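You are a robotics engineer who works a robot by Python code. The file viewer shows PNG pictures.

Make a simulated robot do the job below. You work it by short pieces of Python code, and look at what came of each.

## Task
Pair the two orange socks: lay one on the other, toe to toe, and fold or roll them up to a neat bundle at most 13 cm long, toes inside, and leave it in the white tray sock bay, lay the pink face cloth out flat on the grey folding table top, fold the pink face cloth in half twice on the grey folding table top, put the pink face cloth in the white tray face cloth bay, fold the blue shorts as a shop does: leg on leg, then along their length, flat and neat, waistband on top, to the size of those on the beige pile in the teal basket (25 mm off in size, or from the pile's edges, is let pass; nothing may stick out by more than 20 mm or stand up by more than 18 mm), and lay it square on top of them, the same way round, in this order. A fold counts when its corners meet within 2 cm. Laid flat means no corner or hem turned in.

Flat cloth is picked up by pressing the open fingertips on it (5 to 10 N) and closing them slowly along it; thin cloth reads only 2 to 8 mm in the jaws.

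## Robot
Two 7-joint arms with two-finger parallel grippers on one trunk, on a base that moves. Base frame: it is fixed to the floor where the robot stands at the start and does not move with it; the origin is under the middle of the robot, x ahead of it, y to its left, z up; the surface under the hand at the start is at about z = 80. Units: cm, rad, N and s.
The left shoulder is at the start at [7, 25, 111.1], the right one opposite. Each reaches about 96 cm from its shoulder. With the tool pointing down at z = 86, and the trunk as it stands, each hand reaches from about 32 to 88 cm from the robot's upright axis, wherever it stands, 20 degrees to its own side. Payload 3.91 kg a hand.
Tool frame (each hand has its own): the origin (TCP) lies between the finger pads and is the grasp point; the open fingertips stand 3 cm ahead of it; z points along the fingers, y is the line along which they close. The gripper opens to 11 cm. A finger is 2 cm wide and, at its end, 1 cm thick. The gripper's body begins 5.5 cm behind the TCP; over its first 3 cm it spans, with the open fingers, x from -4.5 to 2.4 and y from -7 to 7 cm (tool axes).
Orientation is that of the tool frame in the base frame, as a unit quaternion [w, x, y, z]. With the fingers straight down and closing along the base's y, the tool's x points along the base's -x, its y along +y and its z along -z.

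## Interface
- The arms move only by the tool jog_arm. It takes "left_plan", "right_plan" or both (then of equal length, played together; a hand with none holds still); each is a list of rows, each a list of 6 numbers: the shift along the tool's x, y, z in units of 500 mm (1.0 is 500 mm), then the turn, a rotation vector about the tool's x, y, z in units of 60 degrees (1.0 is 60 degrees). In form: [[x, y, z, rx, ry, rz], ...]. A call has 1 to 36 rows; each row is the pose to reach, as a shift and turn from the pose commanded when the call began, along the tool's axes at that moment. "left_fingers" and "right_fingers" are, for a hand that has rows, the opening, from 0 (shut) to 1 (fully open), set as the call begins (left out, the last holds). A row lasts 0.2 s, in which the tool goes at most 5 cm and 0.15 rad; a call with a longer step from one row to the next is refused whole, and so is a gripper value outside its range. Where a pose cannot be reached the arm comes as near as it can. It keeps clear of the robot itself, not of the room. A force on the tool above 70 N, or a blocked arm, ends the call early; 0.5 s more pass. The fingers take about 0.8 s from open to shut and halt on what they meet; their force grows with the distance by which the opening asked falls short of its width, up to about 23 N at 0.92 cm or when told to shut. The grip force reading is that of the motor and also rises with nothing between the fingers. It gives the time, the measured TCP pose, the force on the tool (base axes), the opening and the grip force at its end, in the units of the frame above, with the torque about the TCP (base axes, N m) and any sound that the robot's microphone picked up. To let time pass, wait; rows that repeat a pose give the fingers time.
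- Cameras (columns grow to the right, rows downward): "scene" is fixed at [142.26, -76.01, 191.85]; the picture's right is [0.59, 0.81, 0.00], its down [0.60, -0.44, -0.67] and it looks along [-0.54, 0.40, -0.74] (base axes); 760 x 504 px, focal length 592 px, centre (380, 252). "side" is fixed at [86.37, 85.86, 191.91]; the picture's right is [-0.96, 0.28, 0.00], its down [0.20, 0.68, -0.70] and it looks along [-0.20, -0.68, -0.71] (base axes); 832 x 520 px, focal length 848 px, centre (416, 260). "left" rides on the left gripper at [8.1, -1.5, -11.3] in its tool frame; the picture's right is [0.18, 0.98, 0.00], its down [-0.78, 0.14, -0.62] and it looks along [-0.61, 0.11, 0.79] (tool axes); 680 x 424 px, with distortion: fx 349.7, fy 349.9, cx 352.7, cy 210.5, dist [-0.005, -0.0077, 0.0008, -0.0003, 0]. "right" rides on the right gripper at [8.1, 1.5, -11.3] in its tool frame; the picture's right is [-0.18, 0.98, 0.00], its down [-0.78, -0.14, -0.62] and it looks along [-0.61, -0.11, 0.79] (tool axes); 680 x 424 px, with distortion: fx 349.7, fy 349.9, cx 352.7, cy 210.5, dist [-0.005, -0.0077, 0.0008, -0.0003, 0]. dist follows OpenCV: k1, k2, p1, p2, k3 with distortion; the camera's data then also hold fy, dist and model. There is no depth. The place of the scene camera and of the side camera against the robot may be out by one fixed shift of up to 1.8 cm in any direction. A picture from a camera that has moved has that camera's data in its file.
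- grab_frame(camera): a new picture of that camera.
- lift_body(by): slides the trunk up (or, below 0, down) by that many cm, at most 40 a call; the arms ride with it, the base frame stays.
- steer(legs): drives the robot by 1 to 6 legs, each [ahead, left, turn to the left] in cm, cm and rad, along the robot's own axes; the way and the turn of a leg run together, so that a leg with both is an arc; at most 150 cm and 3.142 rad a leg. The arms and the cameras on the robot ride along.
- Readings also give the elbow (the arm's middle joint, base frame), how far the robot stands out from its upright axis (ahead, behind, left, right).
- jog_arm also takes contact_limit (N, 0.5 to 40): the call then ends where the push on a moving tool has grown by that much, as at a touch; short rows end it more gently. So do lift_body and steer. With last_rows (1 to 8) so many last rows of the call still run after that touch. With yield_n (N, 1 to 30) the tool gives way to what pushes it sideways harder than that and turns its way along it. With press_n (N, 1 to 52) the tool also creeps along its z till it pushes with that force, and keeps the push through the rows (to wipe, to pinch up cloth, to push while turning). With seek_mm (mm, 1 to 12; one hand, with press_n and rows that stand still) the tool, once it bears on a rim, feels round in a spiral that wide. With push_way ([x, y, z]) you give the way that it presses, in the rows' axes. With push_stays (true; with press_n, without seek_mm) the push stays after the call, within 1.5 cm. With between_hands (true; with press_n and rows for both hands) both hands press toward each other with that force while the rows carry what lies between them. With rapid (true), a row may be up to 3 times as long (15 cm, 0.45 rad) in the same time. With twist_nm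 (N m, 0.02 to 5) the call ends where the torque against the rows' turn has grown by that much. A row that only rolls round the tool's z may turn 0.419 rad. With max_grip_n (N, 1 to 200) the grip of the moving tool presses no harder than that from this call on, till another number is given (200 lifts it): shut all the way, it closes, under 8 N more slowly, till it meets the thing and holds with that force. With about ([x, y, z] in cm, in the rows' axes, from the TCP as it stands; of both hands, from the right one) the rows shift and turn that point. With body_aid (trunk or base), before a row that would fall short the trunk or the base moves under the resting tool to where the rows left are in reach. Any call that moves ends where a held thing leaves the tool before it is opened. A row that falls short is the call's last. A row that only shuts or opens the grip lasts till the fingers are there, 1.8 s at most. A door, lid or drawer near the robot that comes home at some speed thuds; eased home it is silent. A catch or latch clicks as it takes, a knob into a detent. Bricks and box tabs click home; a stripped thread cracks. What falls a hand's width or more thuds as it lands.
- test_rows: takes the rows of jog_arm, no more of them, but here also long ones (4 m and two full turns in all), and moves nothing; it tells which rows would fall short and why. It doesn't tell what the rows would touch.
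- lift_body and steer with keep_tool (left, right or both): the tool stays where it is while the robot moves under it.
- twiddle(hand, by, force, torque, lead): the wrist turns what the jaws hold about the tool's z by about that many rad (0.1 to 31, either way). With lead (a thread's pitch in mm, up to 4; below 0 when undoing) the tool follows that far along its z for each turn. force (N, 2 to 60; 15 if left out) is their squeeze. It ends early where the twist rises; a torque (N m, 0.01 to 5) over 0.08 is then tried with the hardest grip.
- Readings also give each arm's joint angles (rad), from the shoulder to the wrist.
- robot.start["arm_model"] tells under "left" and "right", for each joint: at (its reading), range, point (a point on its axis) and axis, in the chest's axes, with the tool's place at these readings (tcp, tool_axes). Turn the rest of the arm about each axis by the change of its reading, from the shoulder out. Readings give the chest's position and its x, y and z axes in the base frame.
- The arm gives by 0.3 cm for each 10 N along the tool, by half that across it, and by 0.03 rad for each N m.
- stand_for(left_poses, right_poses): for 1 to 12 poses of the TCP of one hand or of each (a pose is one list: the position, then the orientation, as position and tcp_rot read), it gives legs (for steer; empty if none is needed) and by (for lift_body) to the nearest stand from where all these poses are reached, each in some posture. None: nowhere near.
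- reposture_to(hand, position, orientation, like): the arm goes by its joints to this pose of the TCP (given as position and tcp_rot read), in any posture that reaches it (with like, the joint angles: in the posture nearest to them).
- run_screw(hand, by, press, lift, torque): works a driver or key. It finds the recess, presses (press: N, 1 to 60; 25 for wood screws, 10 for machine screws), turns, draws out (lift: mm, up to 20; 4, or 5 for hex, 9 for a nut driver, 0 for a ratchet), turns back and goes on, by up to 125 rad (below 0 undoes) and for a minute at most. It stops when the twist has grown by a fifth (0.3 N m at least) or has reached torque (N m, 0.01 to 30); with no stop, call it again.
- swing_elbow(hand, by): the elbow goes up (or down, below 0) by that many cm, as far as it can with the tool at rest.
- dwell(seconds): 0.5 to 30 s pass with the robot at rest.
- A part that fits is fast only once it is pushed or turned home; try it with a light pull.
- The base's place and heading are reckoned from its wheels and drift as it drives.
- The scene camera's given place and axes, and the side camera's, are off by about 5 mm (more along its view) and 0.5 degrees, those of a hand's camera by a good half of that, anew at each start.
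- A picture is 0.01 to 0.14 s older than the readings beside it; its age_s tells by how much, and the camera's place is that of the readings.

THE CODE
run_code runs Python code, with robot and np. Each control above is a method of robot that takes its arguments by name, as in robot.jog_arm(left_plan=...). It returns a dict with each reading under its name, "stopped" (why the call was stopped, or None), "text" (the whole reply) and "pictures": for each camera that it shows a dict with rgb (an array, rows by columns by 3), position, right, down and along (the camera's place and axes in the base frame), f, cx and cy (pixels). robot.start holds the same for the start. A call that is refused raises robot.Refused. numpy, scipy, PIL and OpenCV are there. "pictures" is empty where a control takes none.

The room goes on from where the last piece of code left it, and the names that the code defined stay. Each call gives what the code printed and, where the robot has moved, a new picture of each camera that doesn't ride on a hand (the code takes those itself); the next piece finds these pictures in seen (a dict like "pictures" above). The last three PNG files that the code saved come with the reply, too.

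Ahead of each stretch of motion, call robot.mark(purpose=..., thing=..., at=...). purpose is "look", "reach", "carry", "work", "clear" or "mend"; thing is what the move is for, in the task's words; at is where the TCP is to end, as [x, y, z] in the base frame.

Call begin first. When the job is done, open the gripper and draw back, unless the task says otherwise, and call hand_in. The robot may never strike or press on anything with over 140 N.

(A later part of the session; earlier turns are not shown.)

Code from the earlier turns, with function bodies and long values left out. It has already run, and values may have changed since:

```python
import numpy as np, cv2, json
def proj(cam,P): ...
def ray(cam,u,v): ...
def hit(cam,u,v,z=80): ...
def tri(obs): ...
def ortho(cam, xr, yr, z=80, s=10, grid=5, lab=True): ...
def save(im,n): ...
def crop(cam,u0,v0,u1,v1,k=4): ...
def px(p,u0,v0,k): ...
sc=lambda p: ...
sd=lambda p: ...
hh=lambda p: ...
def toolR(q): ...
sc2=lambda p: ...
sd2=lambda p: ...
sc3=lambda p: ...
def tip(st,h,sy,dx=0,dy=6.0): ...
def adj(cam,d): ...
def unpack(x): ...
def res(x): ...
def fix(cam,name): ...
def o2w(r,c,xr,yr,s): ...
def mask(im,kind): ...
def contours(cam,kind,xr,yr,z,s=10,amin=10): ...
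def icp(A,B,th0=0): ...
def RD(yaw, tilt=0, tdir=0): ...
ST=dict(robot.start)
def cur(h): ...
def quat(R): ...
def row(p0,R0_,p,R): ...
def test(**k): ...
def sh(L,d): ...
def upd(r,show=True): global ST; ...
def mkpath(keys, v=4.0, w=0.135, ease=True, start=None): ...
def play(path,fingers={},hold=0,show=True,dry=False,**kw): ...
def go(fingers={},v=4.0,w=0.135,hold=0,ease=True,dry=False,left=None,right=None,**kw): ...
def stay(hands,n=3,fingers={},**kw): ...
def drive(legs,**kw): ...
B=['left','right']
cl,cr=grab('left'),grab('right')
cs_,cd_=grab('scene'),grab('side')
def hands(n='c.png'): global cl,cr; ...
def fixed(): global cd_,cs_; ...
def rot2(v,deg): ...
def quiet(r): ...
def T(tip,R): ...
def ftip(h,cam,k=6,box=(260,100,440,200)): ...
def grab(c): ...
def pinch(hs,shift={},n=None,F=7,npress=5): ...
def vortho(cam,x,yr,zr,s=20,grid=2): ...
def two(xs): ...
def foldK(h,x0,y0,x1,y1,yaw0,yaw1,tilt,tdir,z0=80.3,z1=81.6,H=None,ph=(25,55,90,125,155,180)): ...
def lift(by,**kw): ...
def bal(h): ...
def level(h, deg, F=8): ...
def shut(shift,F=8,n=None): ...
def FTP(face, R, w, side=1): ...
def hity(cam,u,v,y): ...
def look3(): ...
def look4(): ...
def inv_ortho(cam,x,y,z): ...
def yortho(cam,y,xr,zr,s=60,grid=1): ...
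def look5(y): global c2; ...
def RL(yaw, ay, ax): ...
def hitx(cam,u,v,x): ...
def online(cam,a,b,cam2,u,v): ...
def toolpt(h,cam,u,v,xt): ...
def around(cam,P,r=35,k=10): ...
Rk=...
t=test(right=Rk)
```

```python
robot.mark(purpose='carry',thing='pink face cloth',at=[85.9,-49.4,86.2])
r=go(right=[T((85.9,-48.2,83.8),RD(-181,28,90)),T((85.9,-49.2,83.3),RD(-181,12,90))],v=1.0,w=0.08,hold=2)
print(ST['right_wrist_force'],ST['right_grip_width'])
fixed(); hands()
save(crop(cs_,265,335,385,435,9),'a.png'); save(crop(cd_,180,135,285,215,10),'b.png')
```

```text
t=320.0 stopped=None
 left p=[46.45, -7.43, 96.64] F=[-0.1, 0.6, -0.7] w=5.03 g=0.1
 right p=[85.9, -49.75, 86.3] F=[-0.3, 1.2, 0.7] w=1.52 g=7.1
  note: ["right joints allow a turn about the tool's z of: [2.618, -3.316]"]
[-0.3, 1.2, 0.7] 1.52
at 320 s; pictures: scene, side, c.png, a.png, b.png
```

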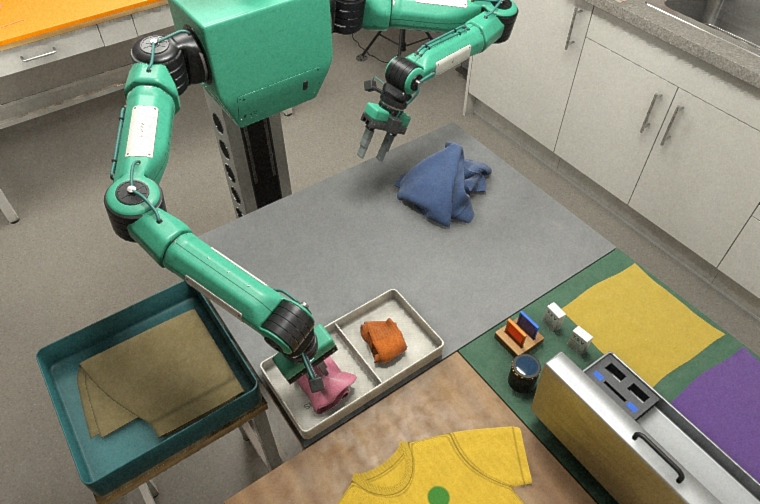

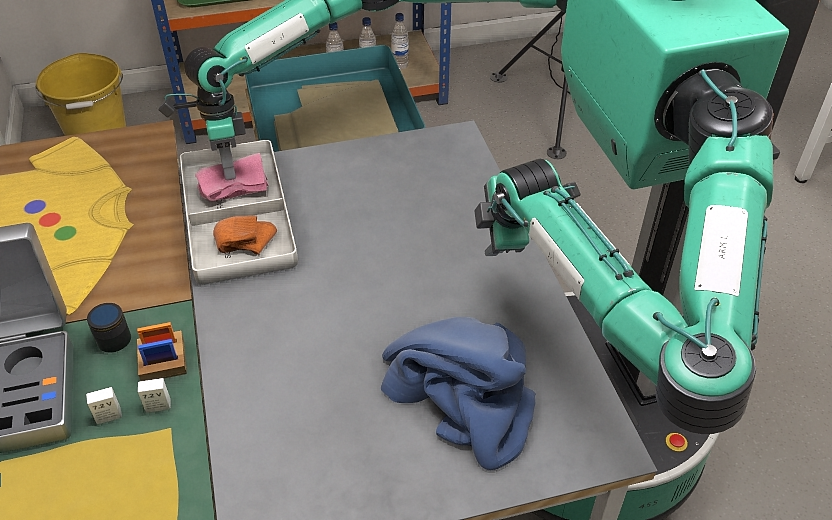

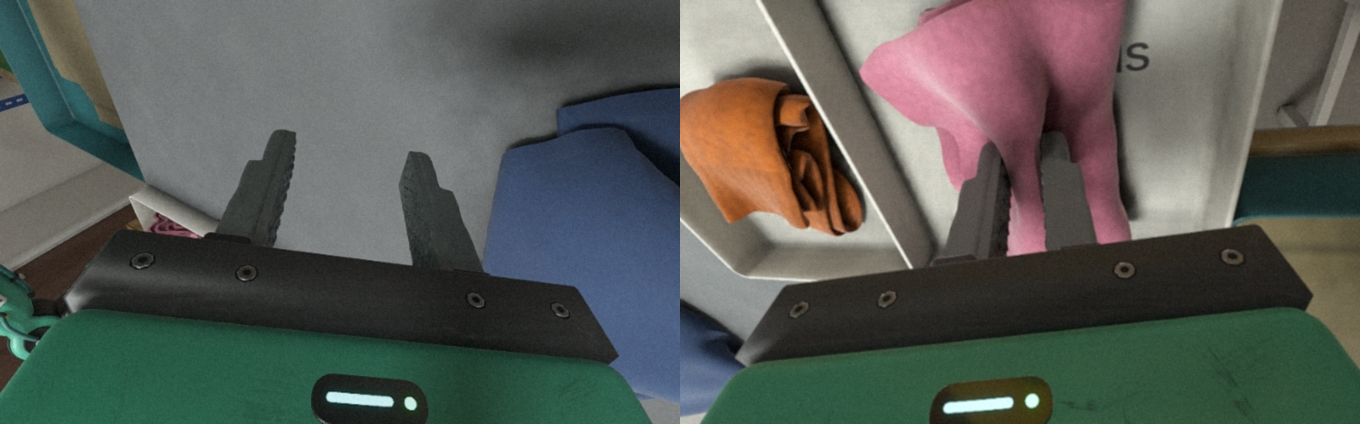

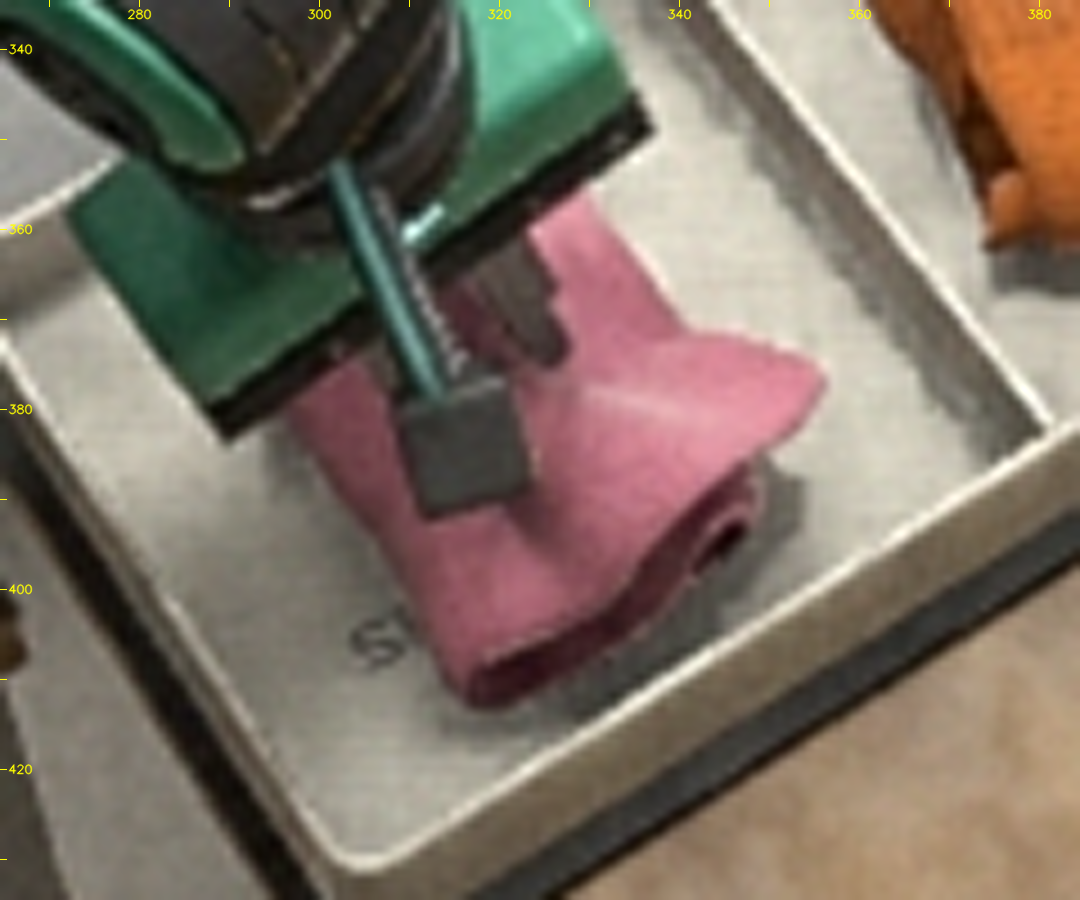

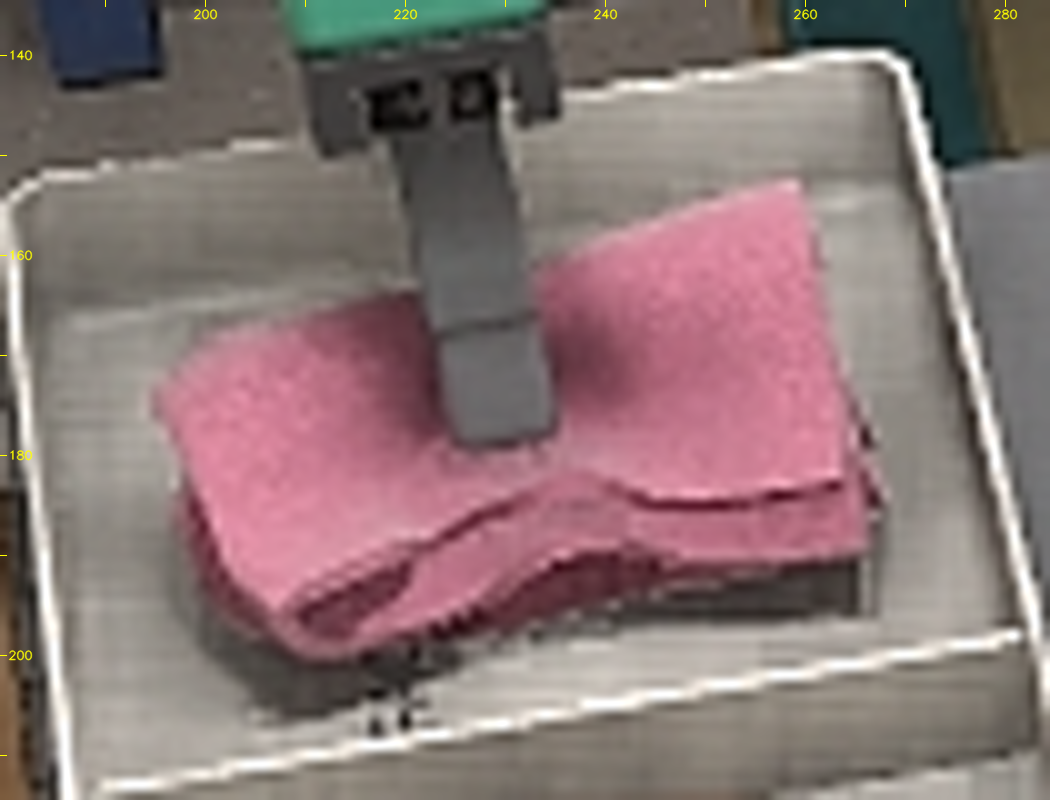

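```python
robot.mark(purpose='mend',thing='pink face cloth',at=[85.5,-44.5,91.5])
ks=[T((85.8,-48.3,86.3),RD(-181,0,90)),T((85.5,-45.6,88.8),RD(-181,22,-90))]
r=go(right=ks,v=1.5,w=0.10,dry=True)
if 'every row' in r['text']:
    r=go(right=ks,v=1.5,w=0.10,hold=2)
print(ST['right_wrist_force'],ST['right_grip_width'])
fixed(); hands()
save(crop(cs_,265,315,385,435,8),'a.png'); save(crop(cd_,180,125,285,215,10),'b.png')
```

```text
8 rows: every row is in reach
t=322.2 stopped=None
 left p=[46.49, -7.38, 96.62] F=[-0.2, 0.9, -0.4] w=5.03 g=0.1
 right p=[85.44, -44.38, 91.64] F=[0.3, 0.0, -0.7] w=1.45 g=6.6
  note: ["right joints allow a turn about the tool's z of: [2.269, -3.665]"]
[0.3, 0.0, -0.7] 1.45
at 323 s; pictures: scene, side, c.png, a.png, b.png
```

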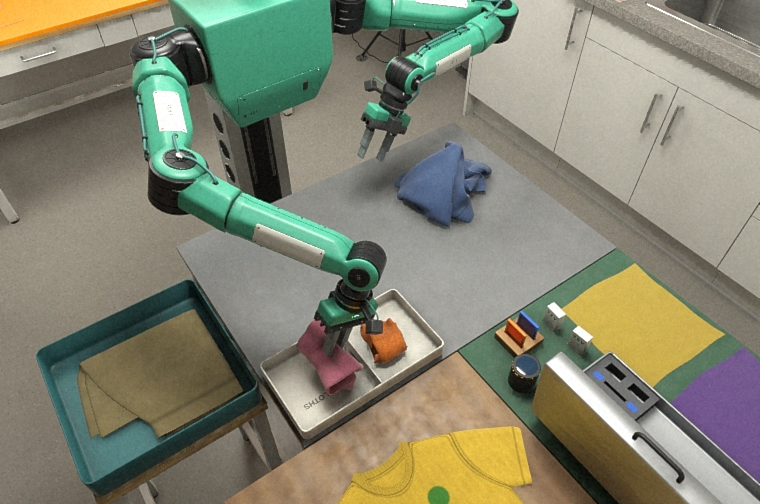

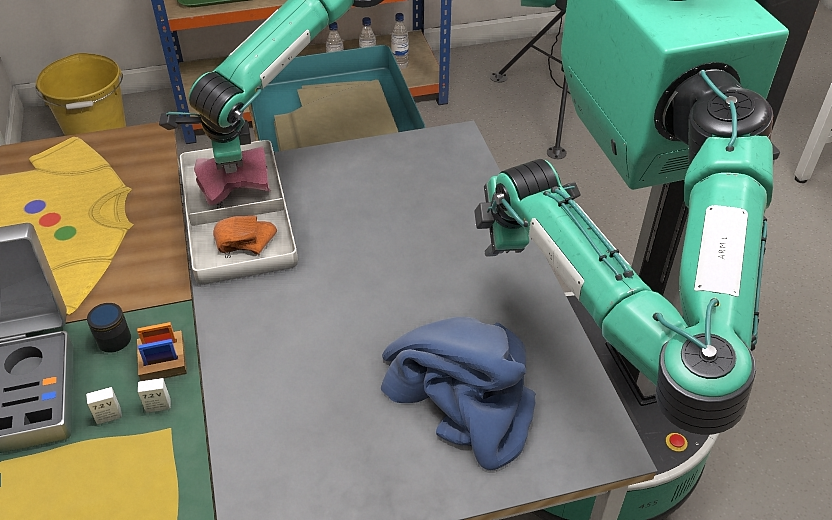

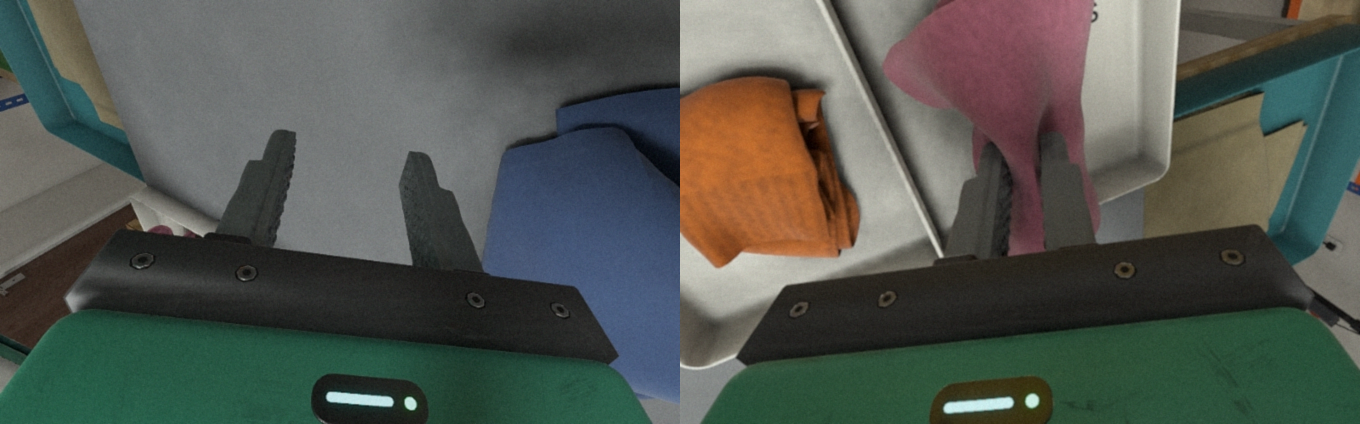

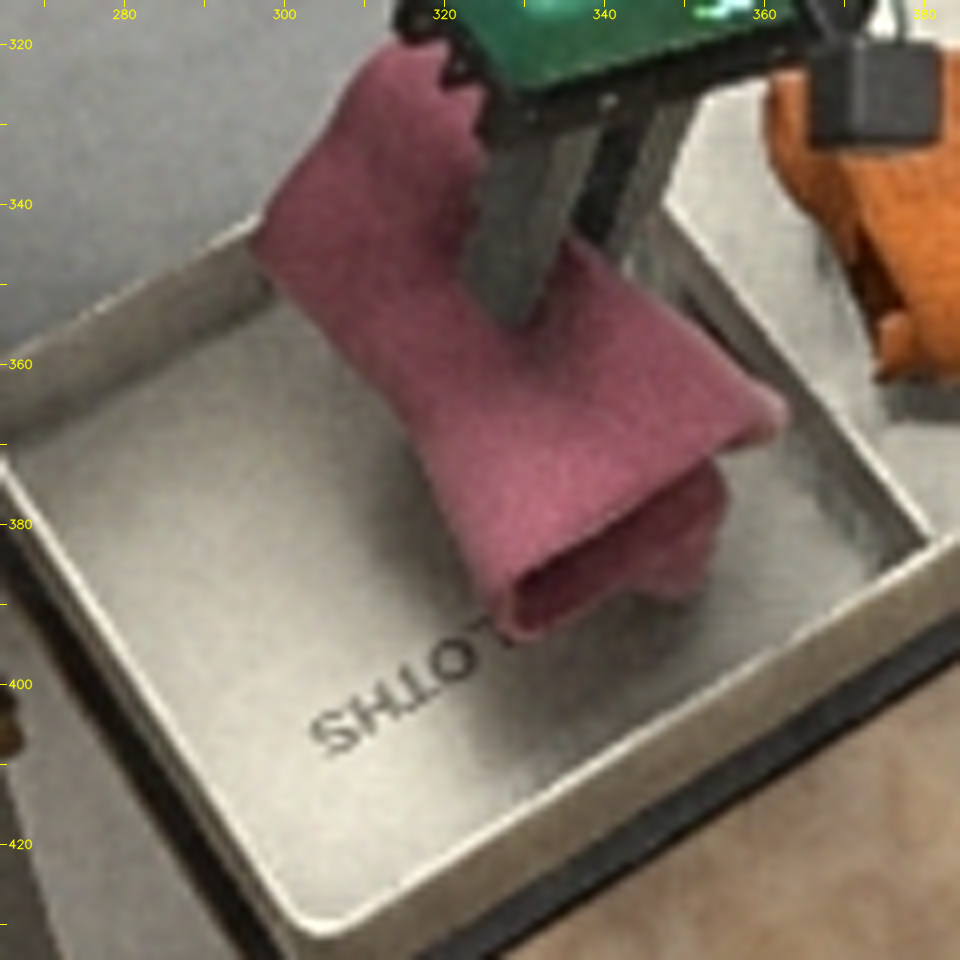

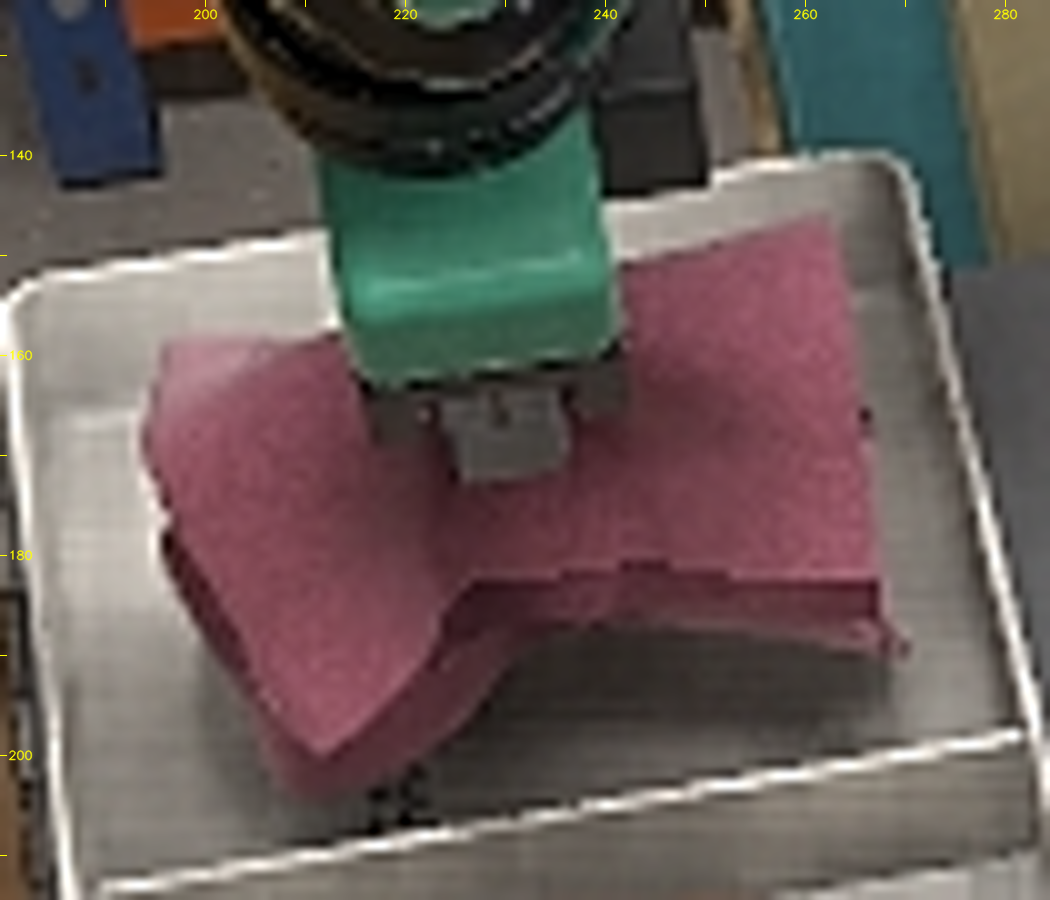

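```python
def campose(h,p,R):
    s=-1 if h=='left' else 1
    c=dict(cl if h=='left' else cr); pc,Rc=cur(h)
    for k in('right','down','along'): c[k]=R@(Rc.T@np.array(c[k]))
    c['position']=np.array(p)+R@(Rc.T@(np.array(c['position'])-pc)); return c
for p,R in [((57,-24,95),RL(-15,-30,22)),((58,-27,94),RL(-15,-28,28)),((60,-30,94),RL(-15,-25,28))]:
    c=campose('left',p,R); print(np.round(c['position'],1),np.round(proj(c,np.array([[79,-48,85],[79,-54,82],[79,-42,88]])),0).tolist())
    go(left=[(np.array(p,float),R)],dry=True)
print(ST['right_elbow'])
```

```text
[ 45.6 -18.7 101.2] [[251.0, 180.0], [230.0, 152.0], [276.0, 213.0]]
7 rows: every row is in reach
[ 45.8 -22.3  99.2] [[255.0, 171.0], [229.0, 141.0], [285.0, 205.0]]
8 rows: every row is in reach
[ 47.8 -25.7  99.4] [[260.0, 171.0], [229.0, 140.0], [296.0, 206.0]]
9 rows: every row is in reach
[54.99, -57.2, 118.3]
at 323 s; pictures: scene, side
```

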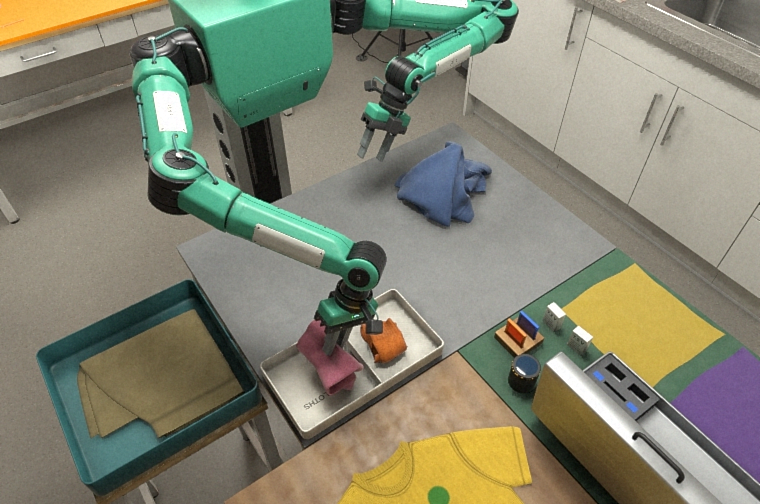

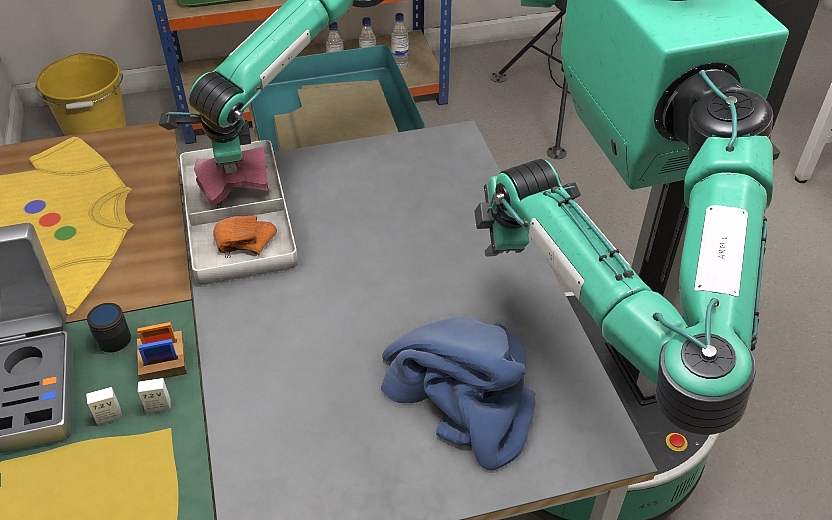

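```python
best=None
for p,R in [((63,-37,92),RD(-28,46,-28)),((62,-34,92),RD(-35,46,-35))]:
    c=campose('left',p,R); print(np.round(c['position'],1),np.round(proj(c,np.array([[79,-48,85],[79,-54,82],[79,-42,88]])),0).tolist())
    r=go(left=[(np.array(p,float),R)],dry=True)
    if best is None and 'every row' in r['text']: best=(np.array(p,float),R)
if best is not None:
    robot.mark(purpose='look',thing='pink face cloth',at=list(best[0]))
    go(left=[best],v=4.5)
    hands(); save(crop(cl,240,20,460,200,5),'a.png')
```

```text
[ 50.1 -31.7  94. ] [[314.0, 150.0], [267.0, 121.0], [369.0, 184.0]]
11 rows: every row is in reach
[ 49.9 -27.2  94. ] [[319.0, 158.0], [278.0, 133.0], [367.0, 188.0]]
10 rows: every row is in reach
t=325.7 stopped=None
 left p=[63.01, -36.95, 92.07] F=[-0.3, 0.0, 0.4] w=5.03 g=0.1
 right p=[85.48, -44.54, 91.57] F=[0.0, 0.1, -0.8] w=1.45 g=5.7
  note: ["left joints allow a turn about the tool's z of: [2.618, -2.443]"]
at 326 s; pictures: scene, side, c.png, a.png
```

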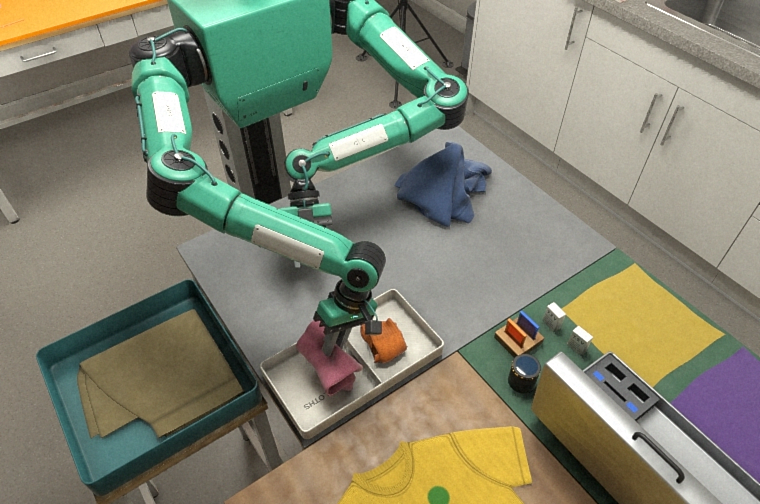

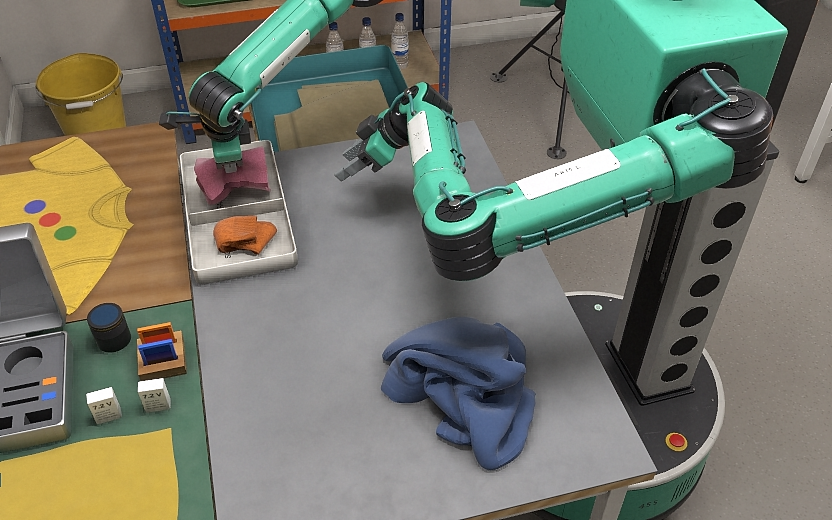

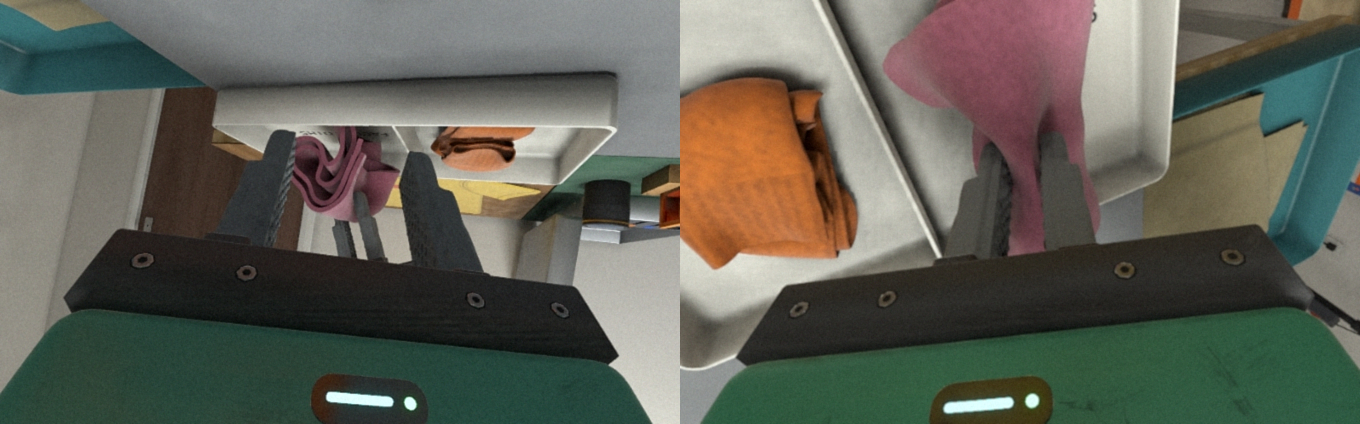

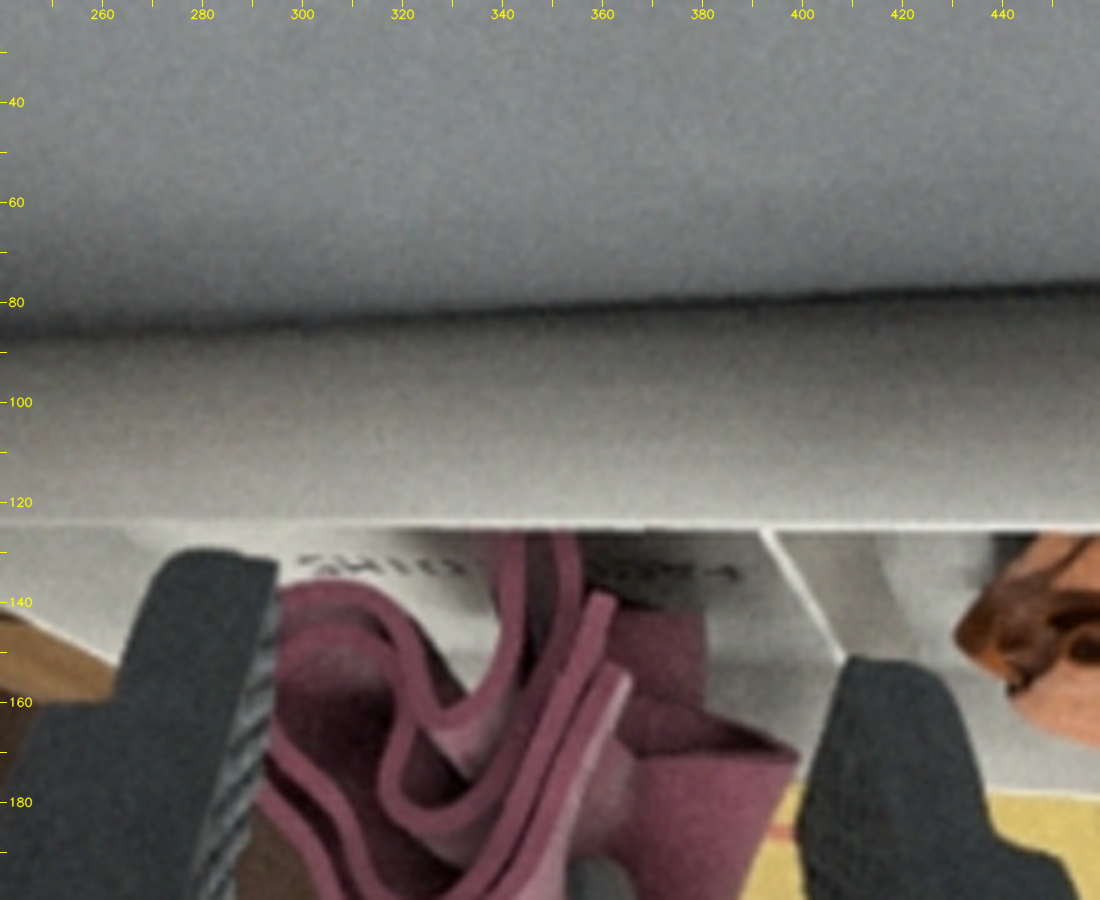

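```python
save(vortho(cl,78.5,(-58,-36),(78,94),45,2),'a.png')
```

```text
at 326 s; pictures: a.png
```

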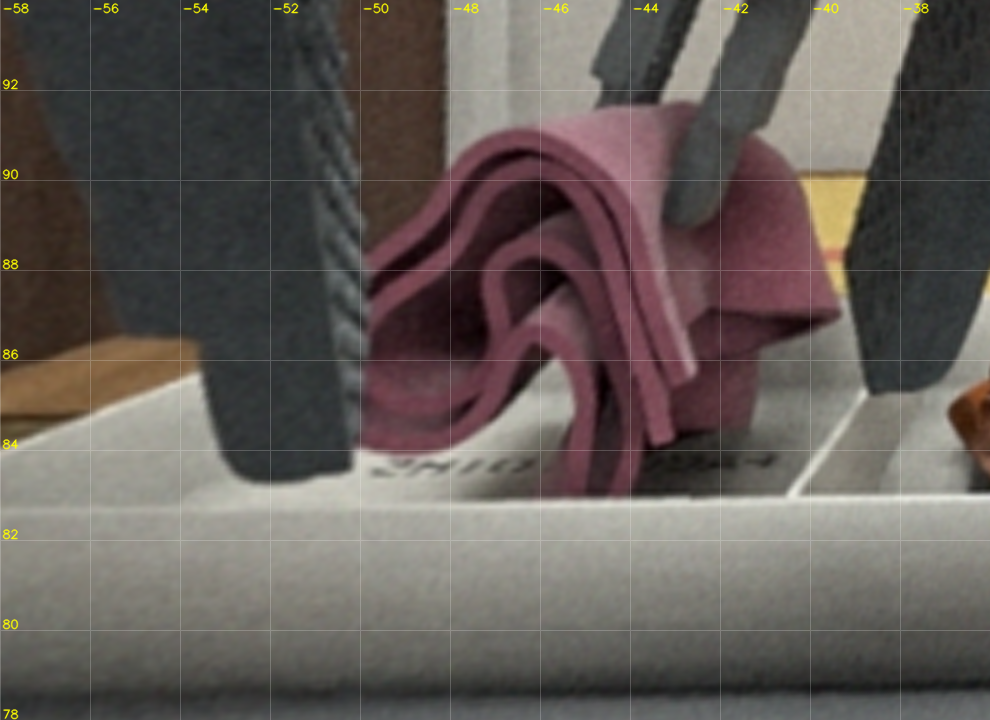

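```python
robot.mark(purpose='carry',thing='pink face cloth',at=[85.6,-50.6,88.6])
ks=[T((85.5,-46.2,88.0),RD(-181,12,-90)),T((85.7,-51.3,85.7),RD(-181,16,-90))]
r=go(right=ks,v=0.9,w=0.07,hold=1)
print(ST['right_wrist_force'],ST['right_grip_width'])
fixed(); hands()
save(np.hstack([crop(cs_,265,335,385,435,6),crop(cd_,180,130,285,230,6)]),'a.png'); save(vortho(cl,78.5,(-60,-38),(78,94),45,2),'b.png')
```

```text
t=329.1 stopped=None
 left p=[63.02, -36.95, 92.06] F=[-0.4, 0.1, 0.0] w=5.03 g=0.0
 right p=[85.59, -50.39, 88.62] F=[0.0, -0.6, -0.8] w=1.43 g=6.6
  note: ["right joints allow a turn about the tool's z of: [2.443, -3.491]"]
[0.0, -0.6, -0.8] 1.43
at 329 s; pictures: scene, side, c.png, a.png, b.png
```

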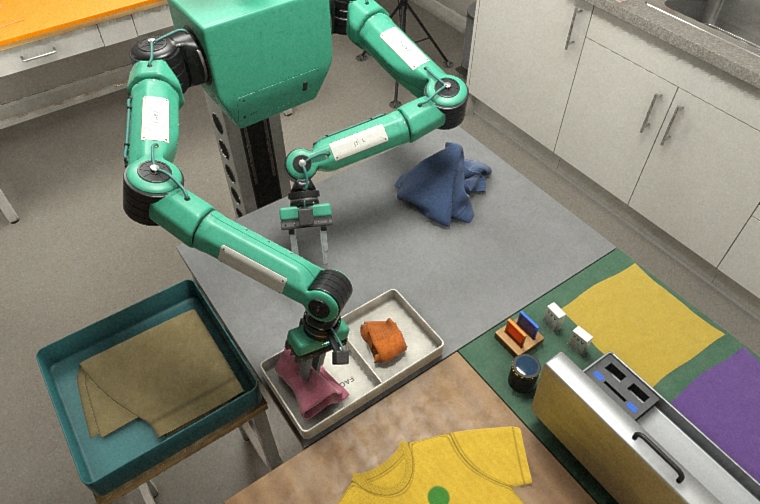

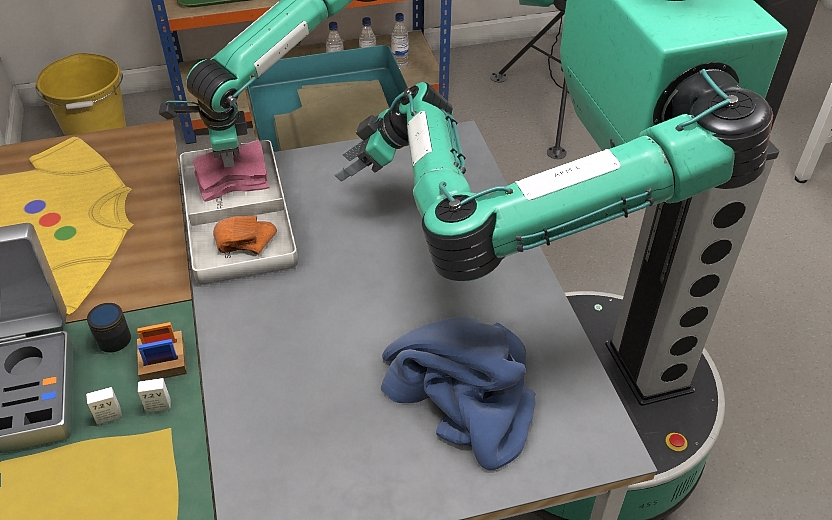

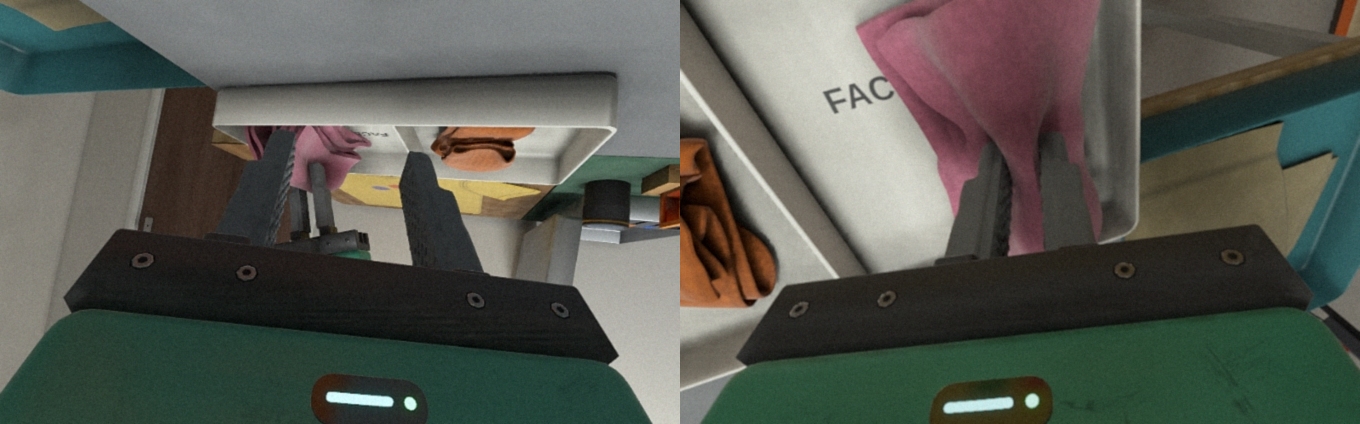

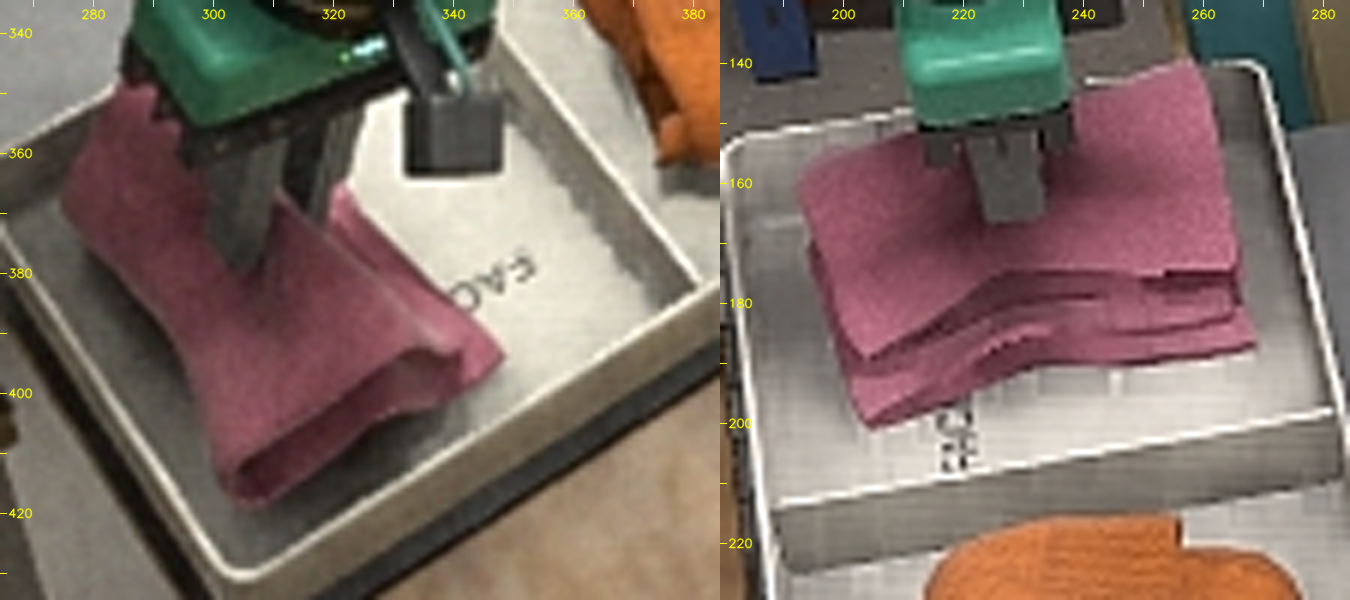

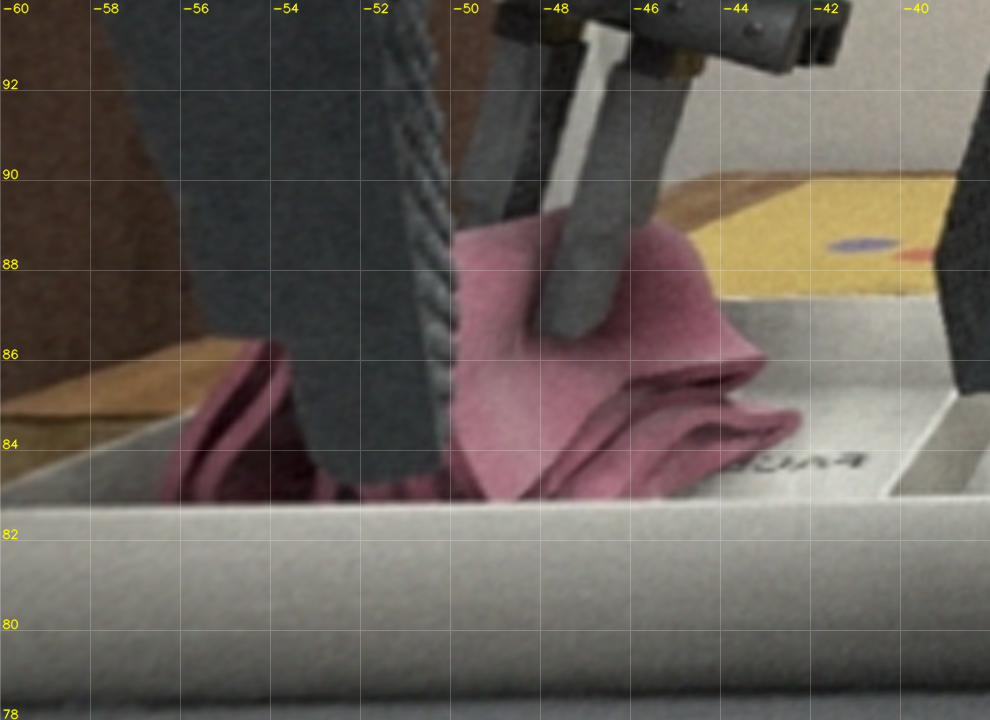

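```python
ks=[T((85.7,-50.6,84.5),RD(-181,16,-90)),T((85.8,-49.3,83.2),RD(-181,8,-90))]
r=go(right=ks,v=0.6,w=0.07,hold=2)
print(ST['right_wrist_force'],ST['right_grip_width'])
fixed(); hands()
save(np.hstack([crop(cs_,265,335,385,435,6),crop(cd_,180,130,285,230,6)]),'a.png'); save(vortho(cl,78.5,(-60,-38),(78,94),45,2),'b.png')
```

```text
t=331.1 stopped=None
 left p=[63.01, -36.96, 92.06] F=[-0.5, 0.2, 0.1] w=5.03 g=0.1
 right p=[85.75, -48.8, 86.22] F=[0.2, -1.4, 0.6] w=1.4 g=6.3
  note: ["right joints allow a turn about the tool's z of: [2.443, -3.491]"]
[0.2, -1.4, 0.6] 1.4
at 331 s; pictures: scene, side, c.png, a.png, b.png
```

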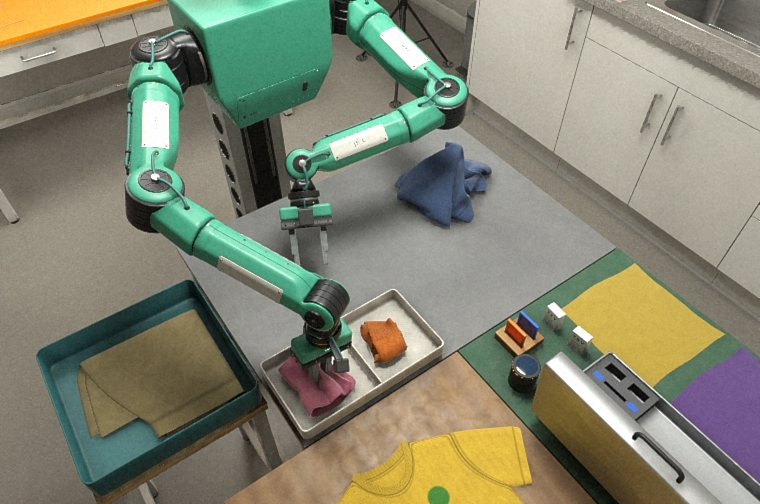

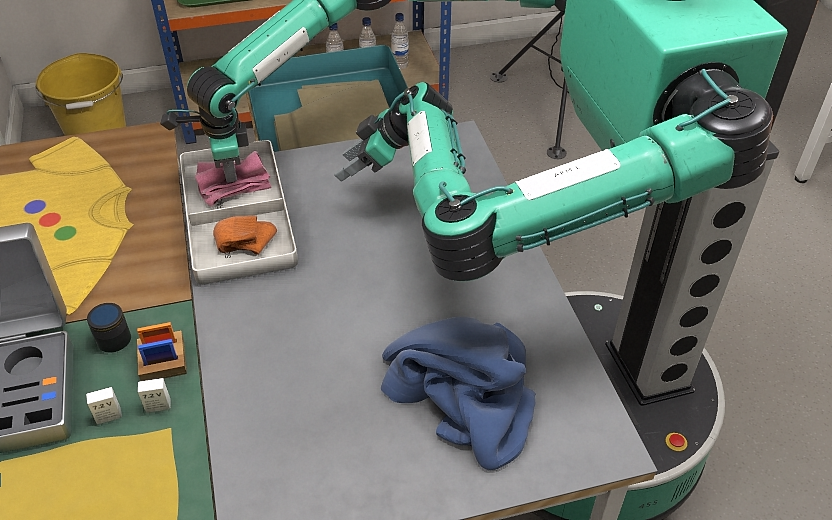

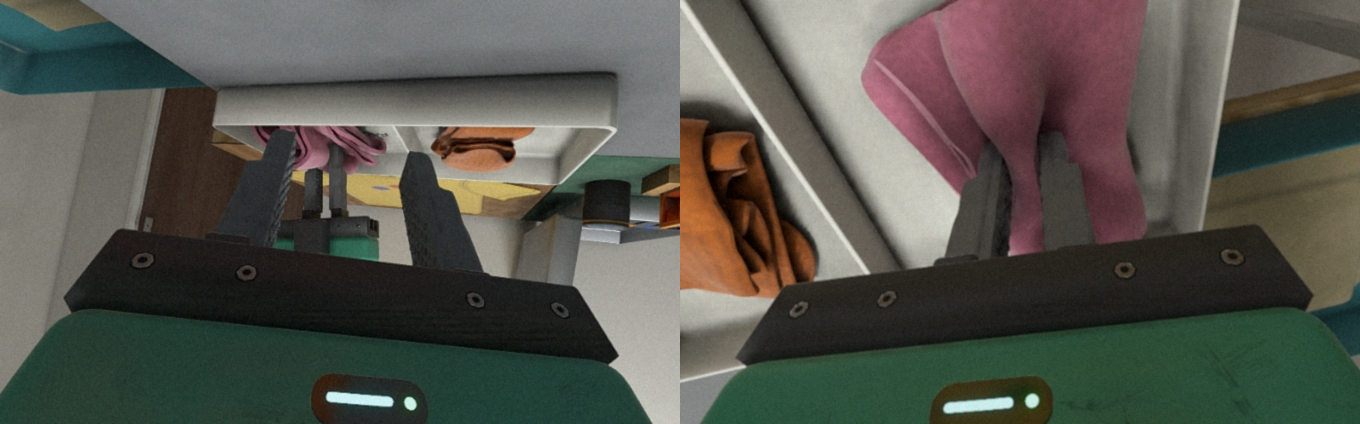

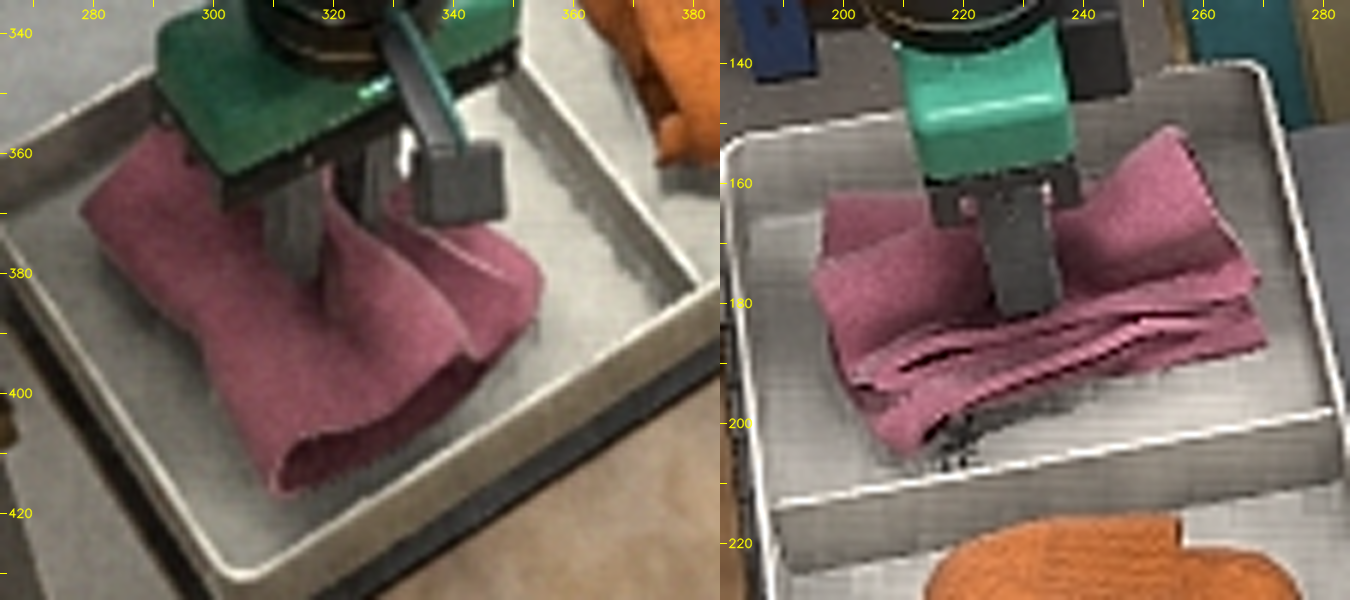

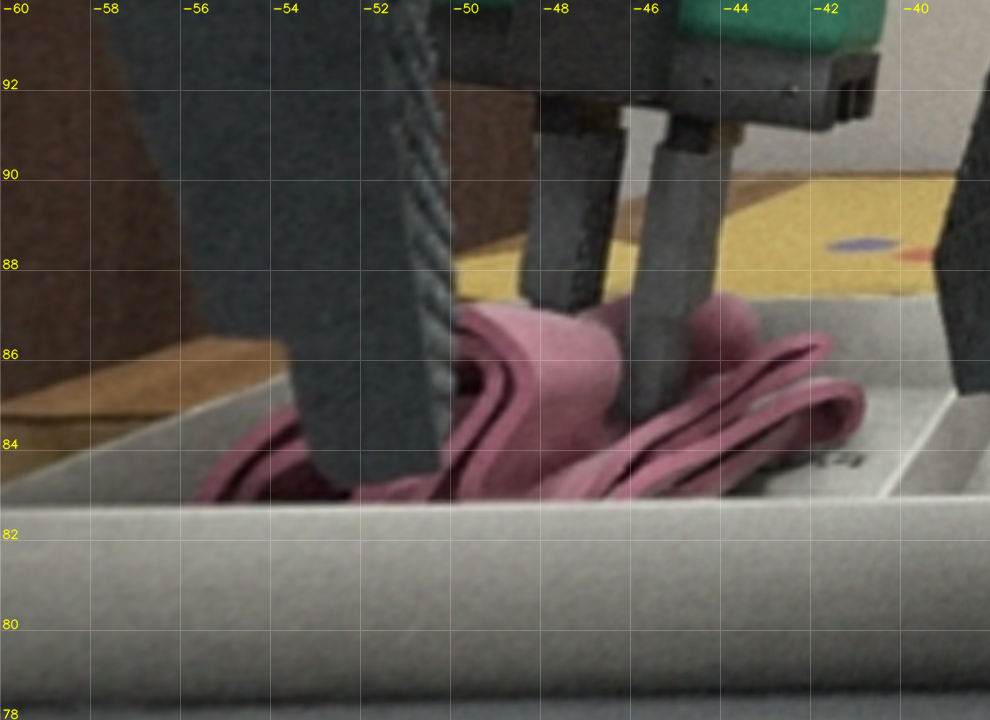

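```python
robot.mark(purpose='work',thing='pink face cloth',at=[85.8,-49.2,85.0])
r=go(right=[T((85.8,-49.2,82.3),RD(-181,0,-90))],v=0.5,w=0.06,hold=1)
print(ST['right_wrist_force'])
r=stay(['right'],3,fingers={'right':3.2},press_n=3,max_grip_n=200)
r=stay(['right'],2,fingers={'right':5.2},press_n=3.5)
print(bal('right'))
fixed(); hands()
save(np.hstack([crop(cs_,265,335,385,435,6),crop(cd_,180,130,285,230,6)]),'a.png'); save(vortho(cl,78.5,(-60,-38),(78,94),45,2),'b.png')
```

```text
t=332.2 stopped=None
 left p=[63.0, -36.94, 92.06] F=[-0.4, 0.1, 0.1] w=5.03 g=0.0
 right p=[85.84, -49.16, 85.7] F=[2.2, -2.1, 6.0] w=1.4 g=6.2
  note: ["right joints allow a turn about the tool's z of: [2.443, -3.316]"]
[2.2, -2.1, 6.0]
t=333.2 stopped=None
 left p=[63.01, -36.95, 92.07] F=[-0.4, 0.1, 0.2] w=5.03 g=0.1
 right p=[85.74, -49.12, 85.45] F=[0.8, -0.9, 1.6] w=3.17 g=0.0
  note: ["right joints allow a turn about the tool's z of: [2.443, -3.316]"]
t=334.2 stopped=None
 left p=[62.99, -36.95, 92.07] F=[-0.1, 0.0, 0.3] w=5.03 g=0.2
 right p=[85.73, -49.1, 85.28] F=[-0.4, -0.5, 2.2] w=5.15 g=0.1
  note: ["right joints allow a turn about the tool's z of: [2.443, -3.316]"]
(array([ 0.53, -1.62]), array([-0.02, -1.  ,  0.01]))
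at 334 s; pictures: scene, side, c.png, a.png, b.png
```

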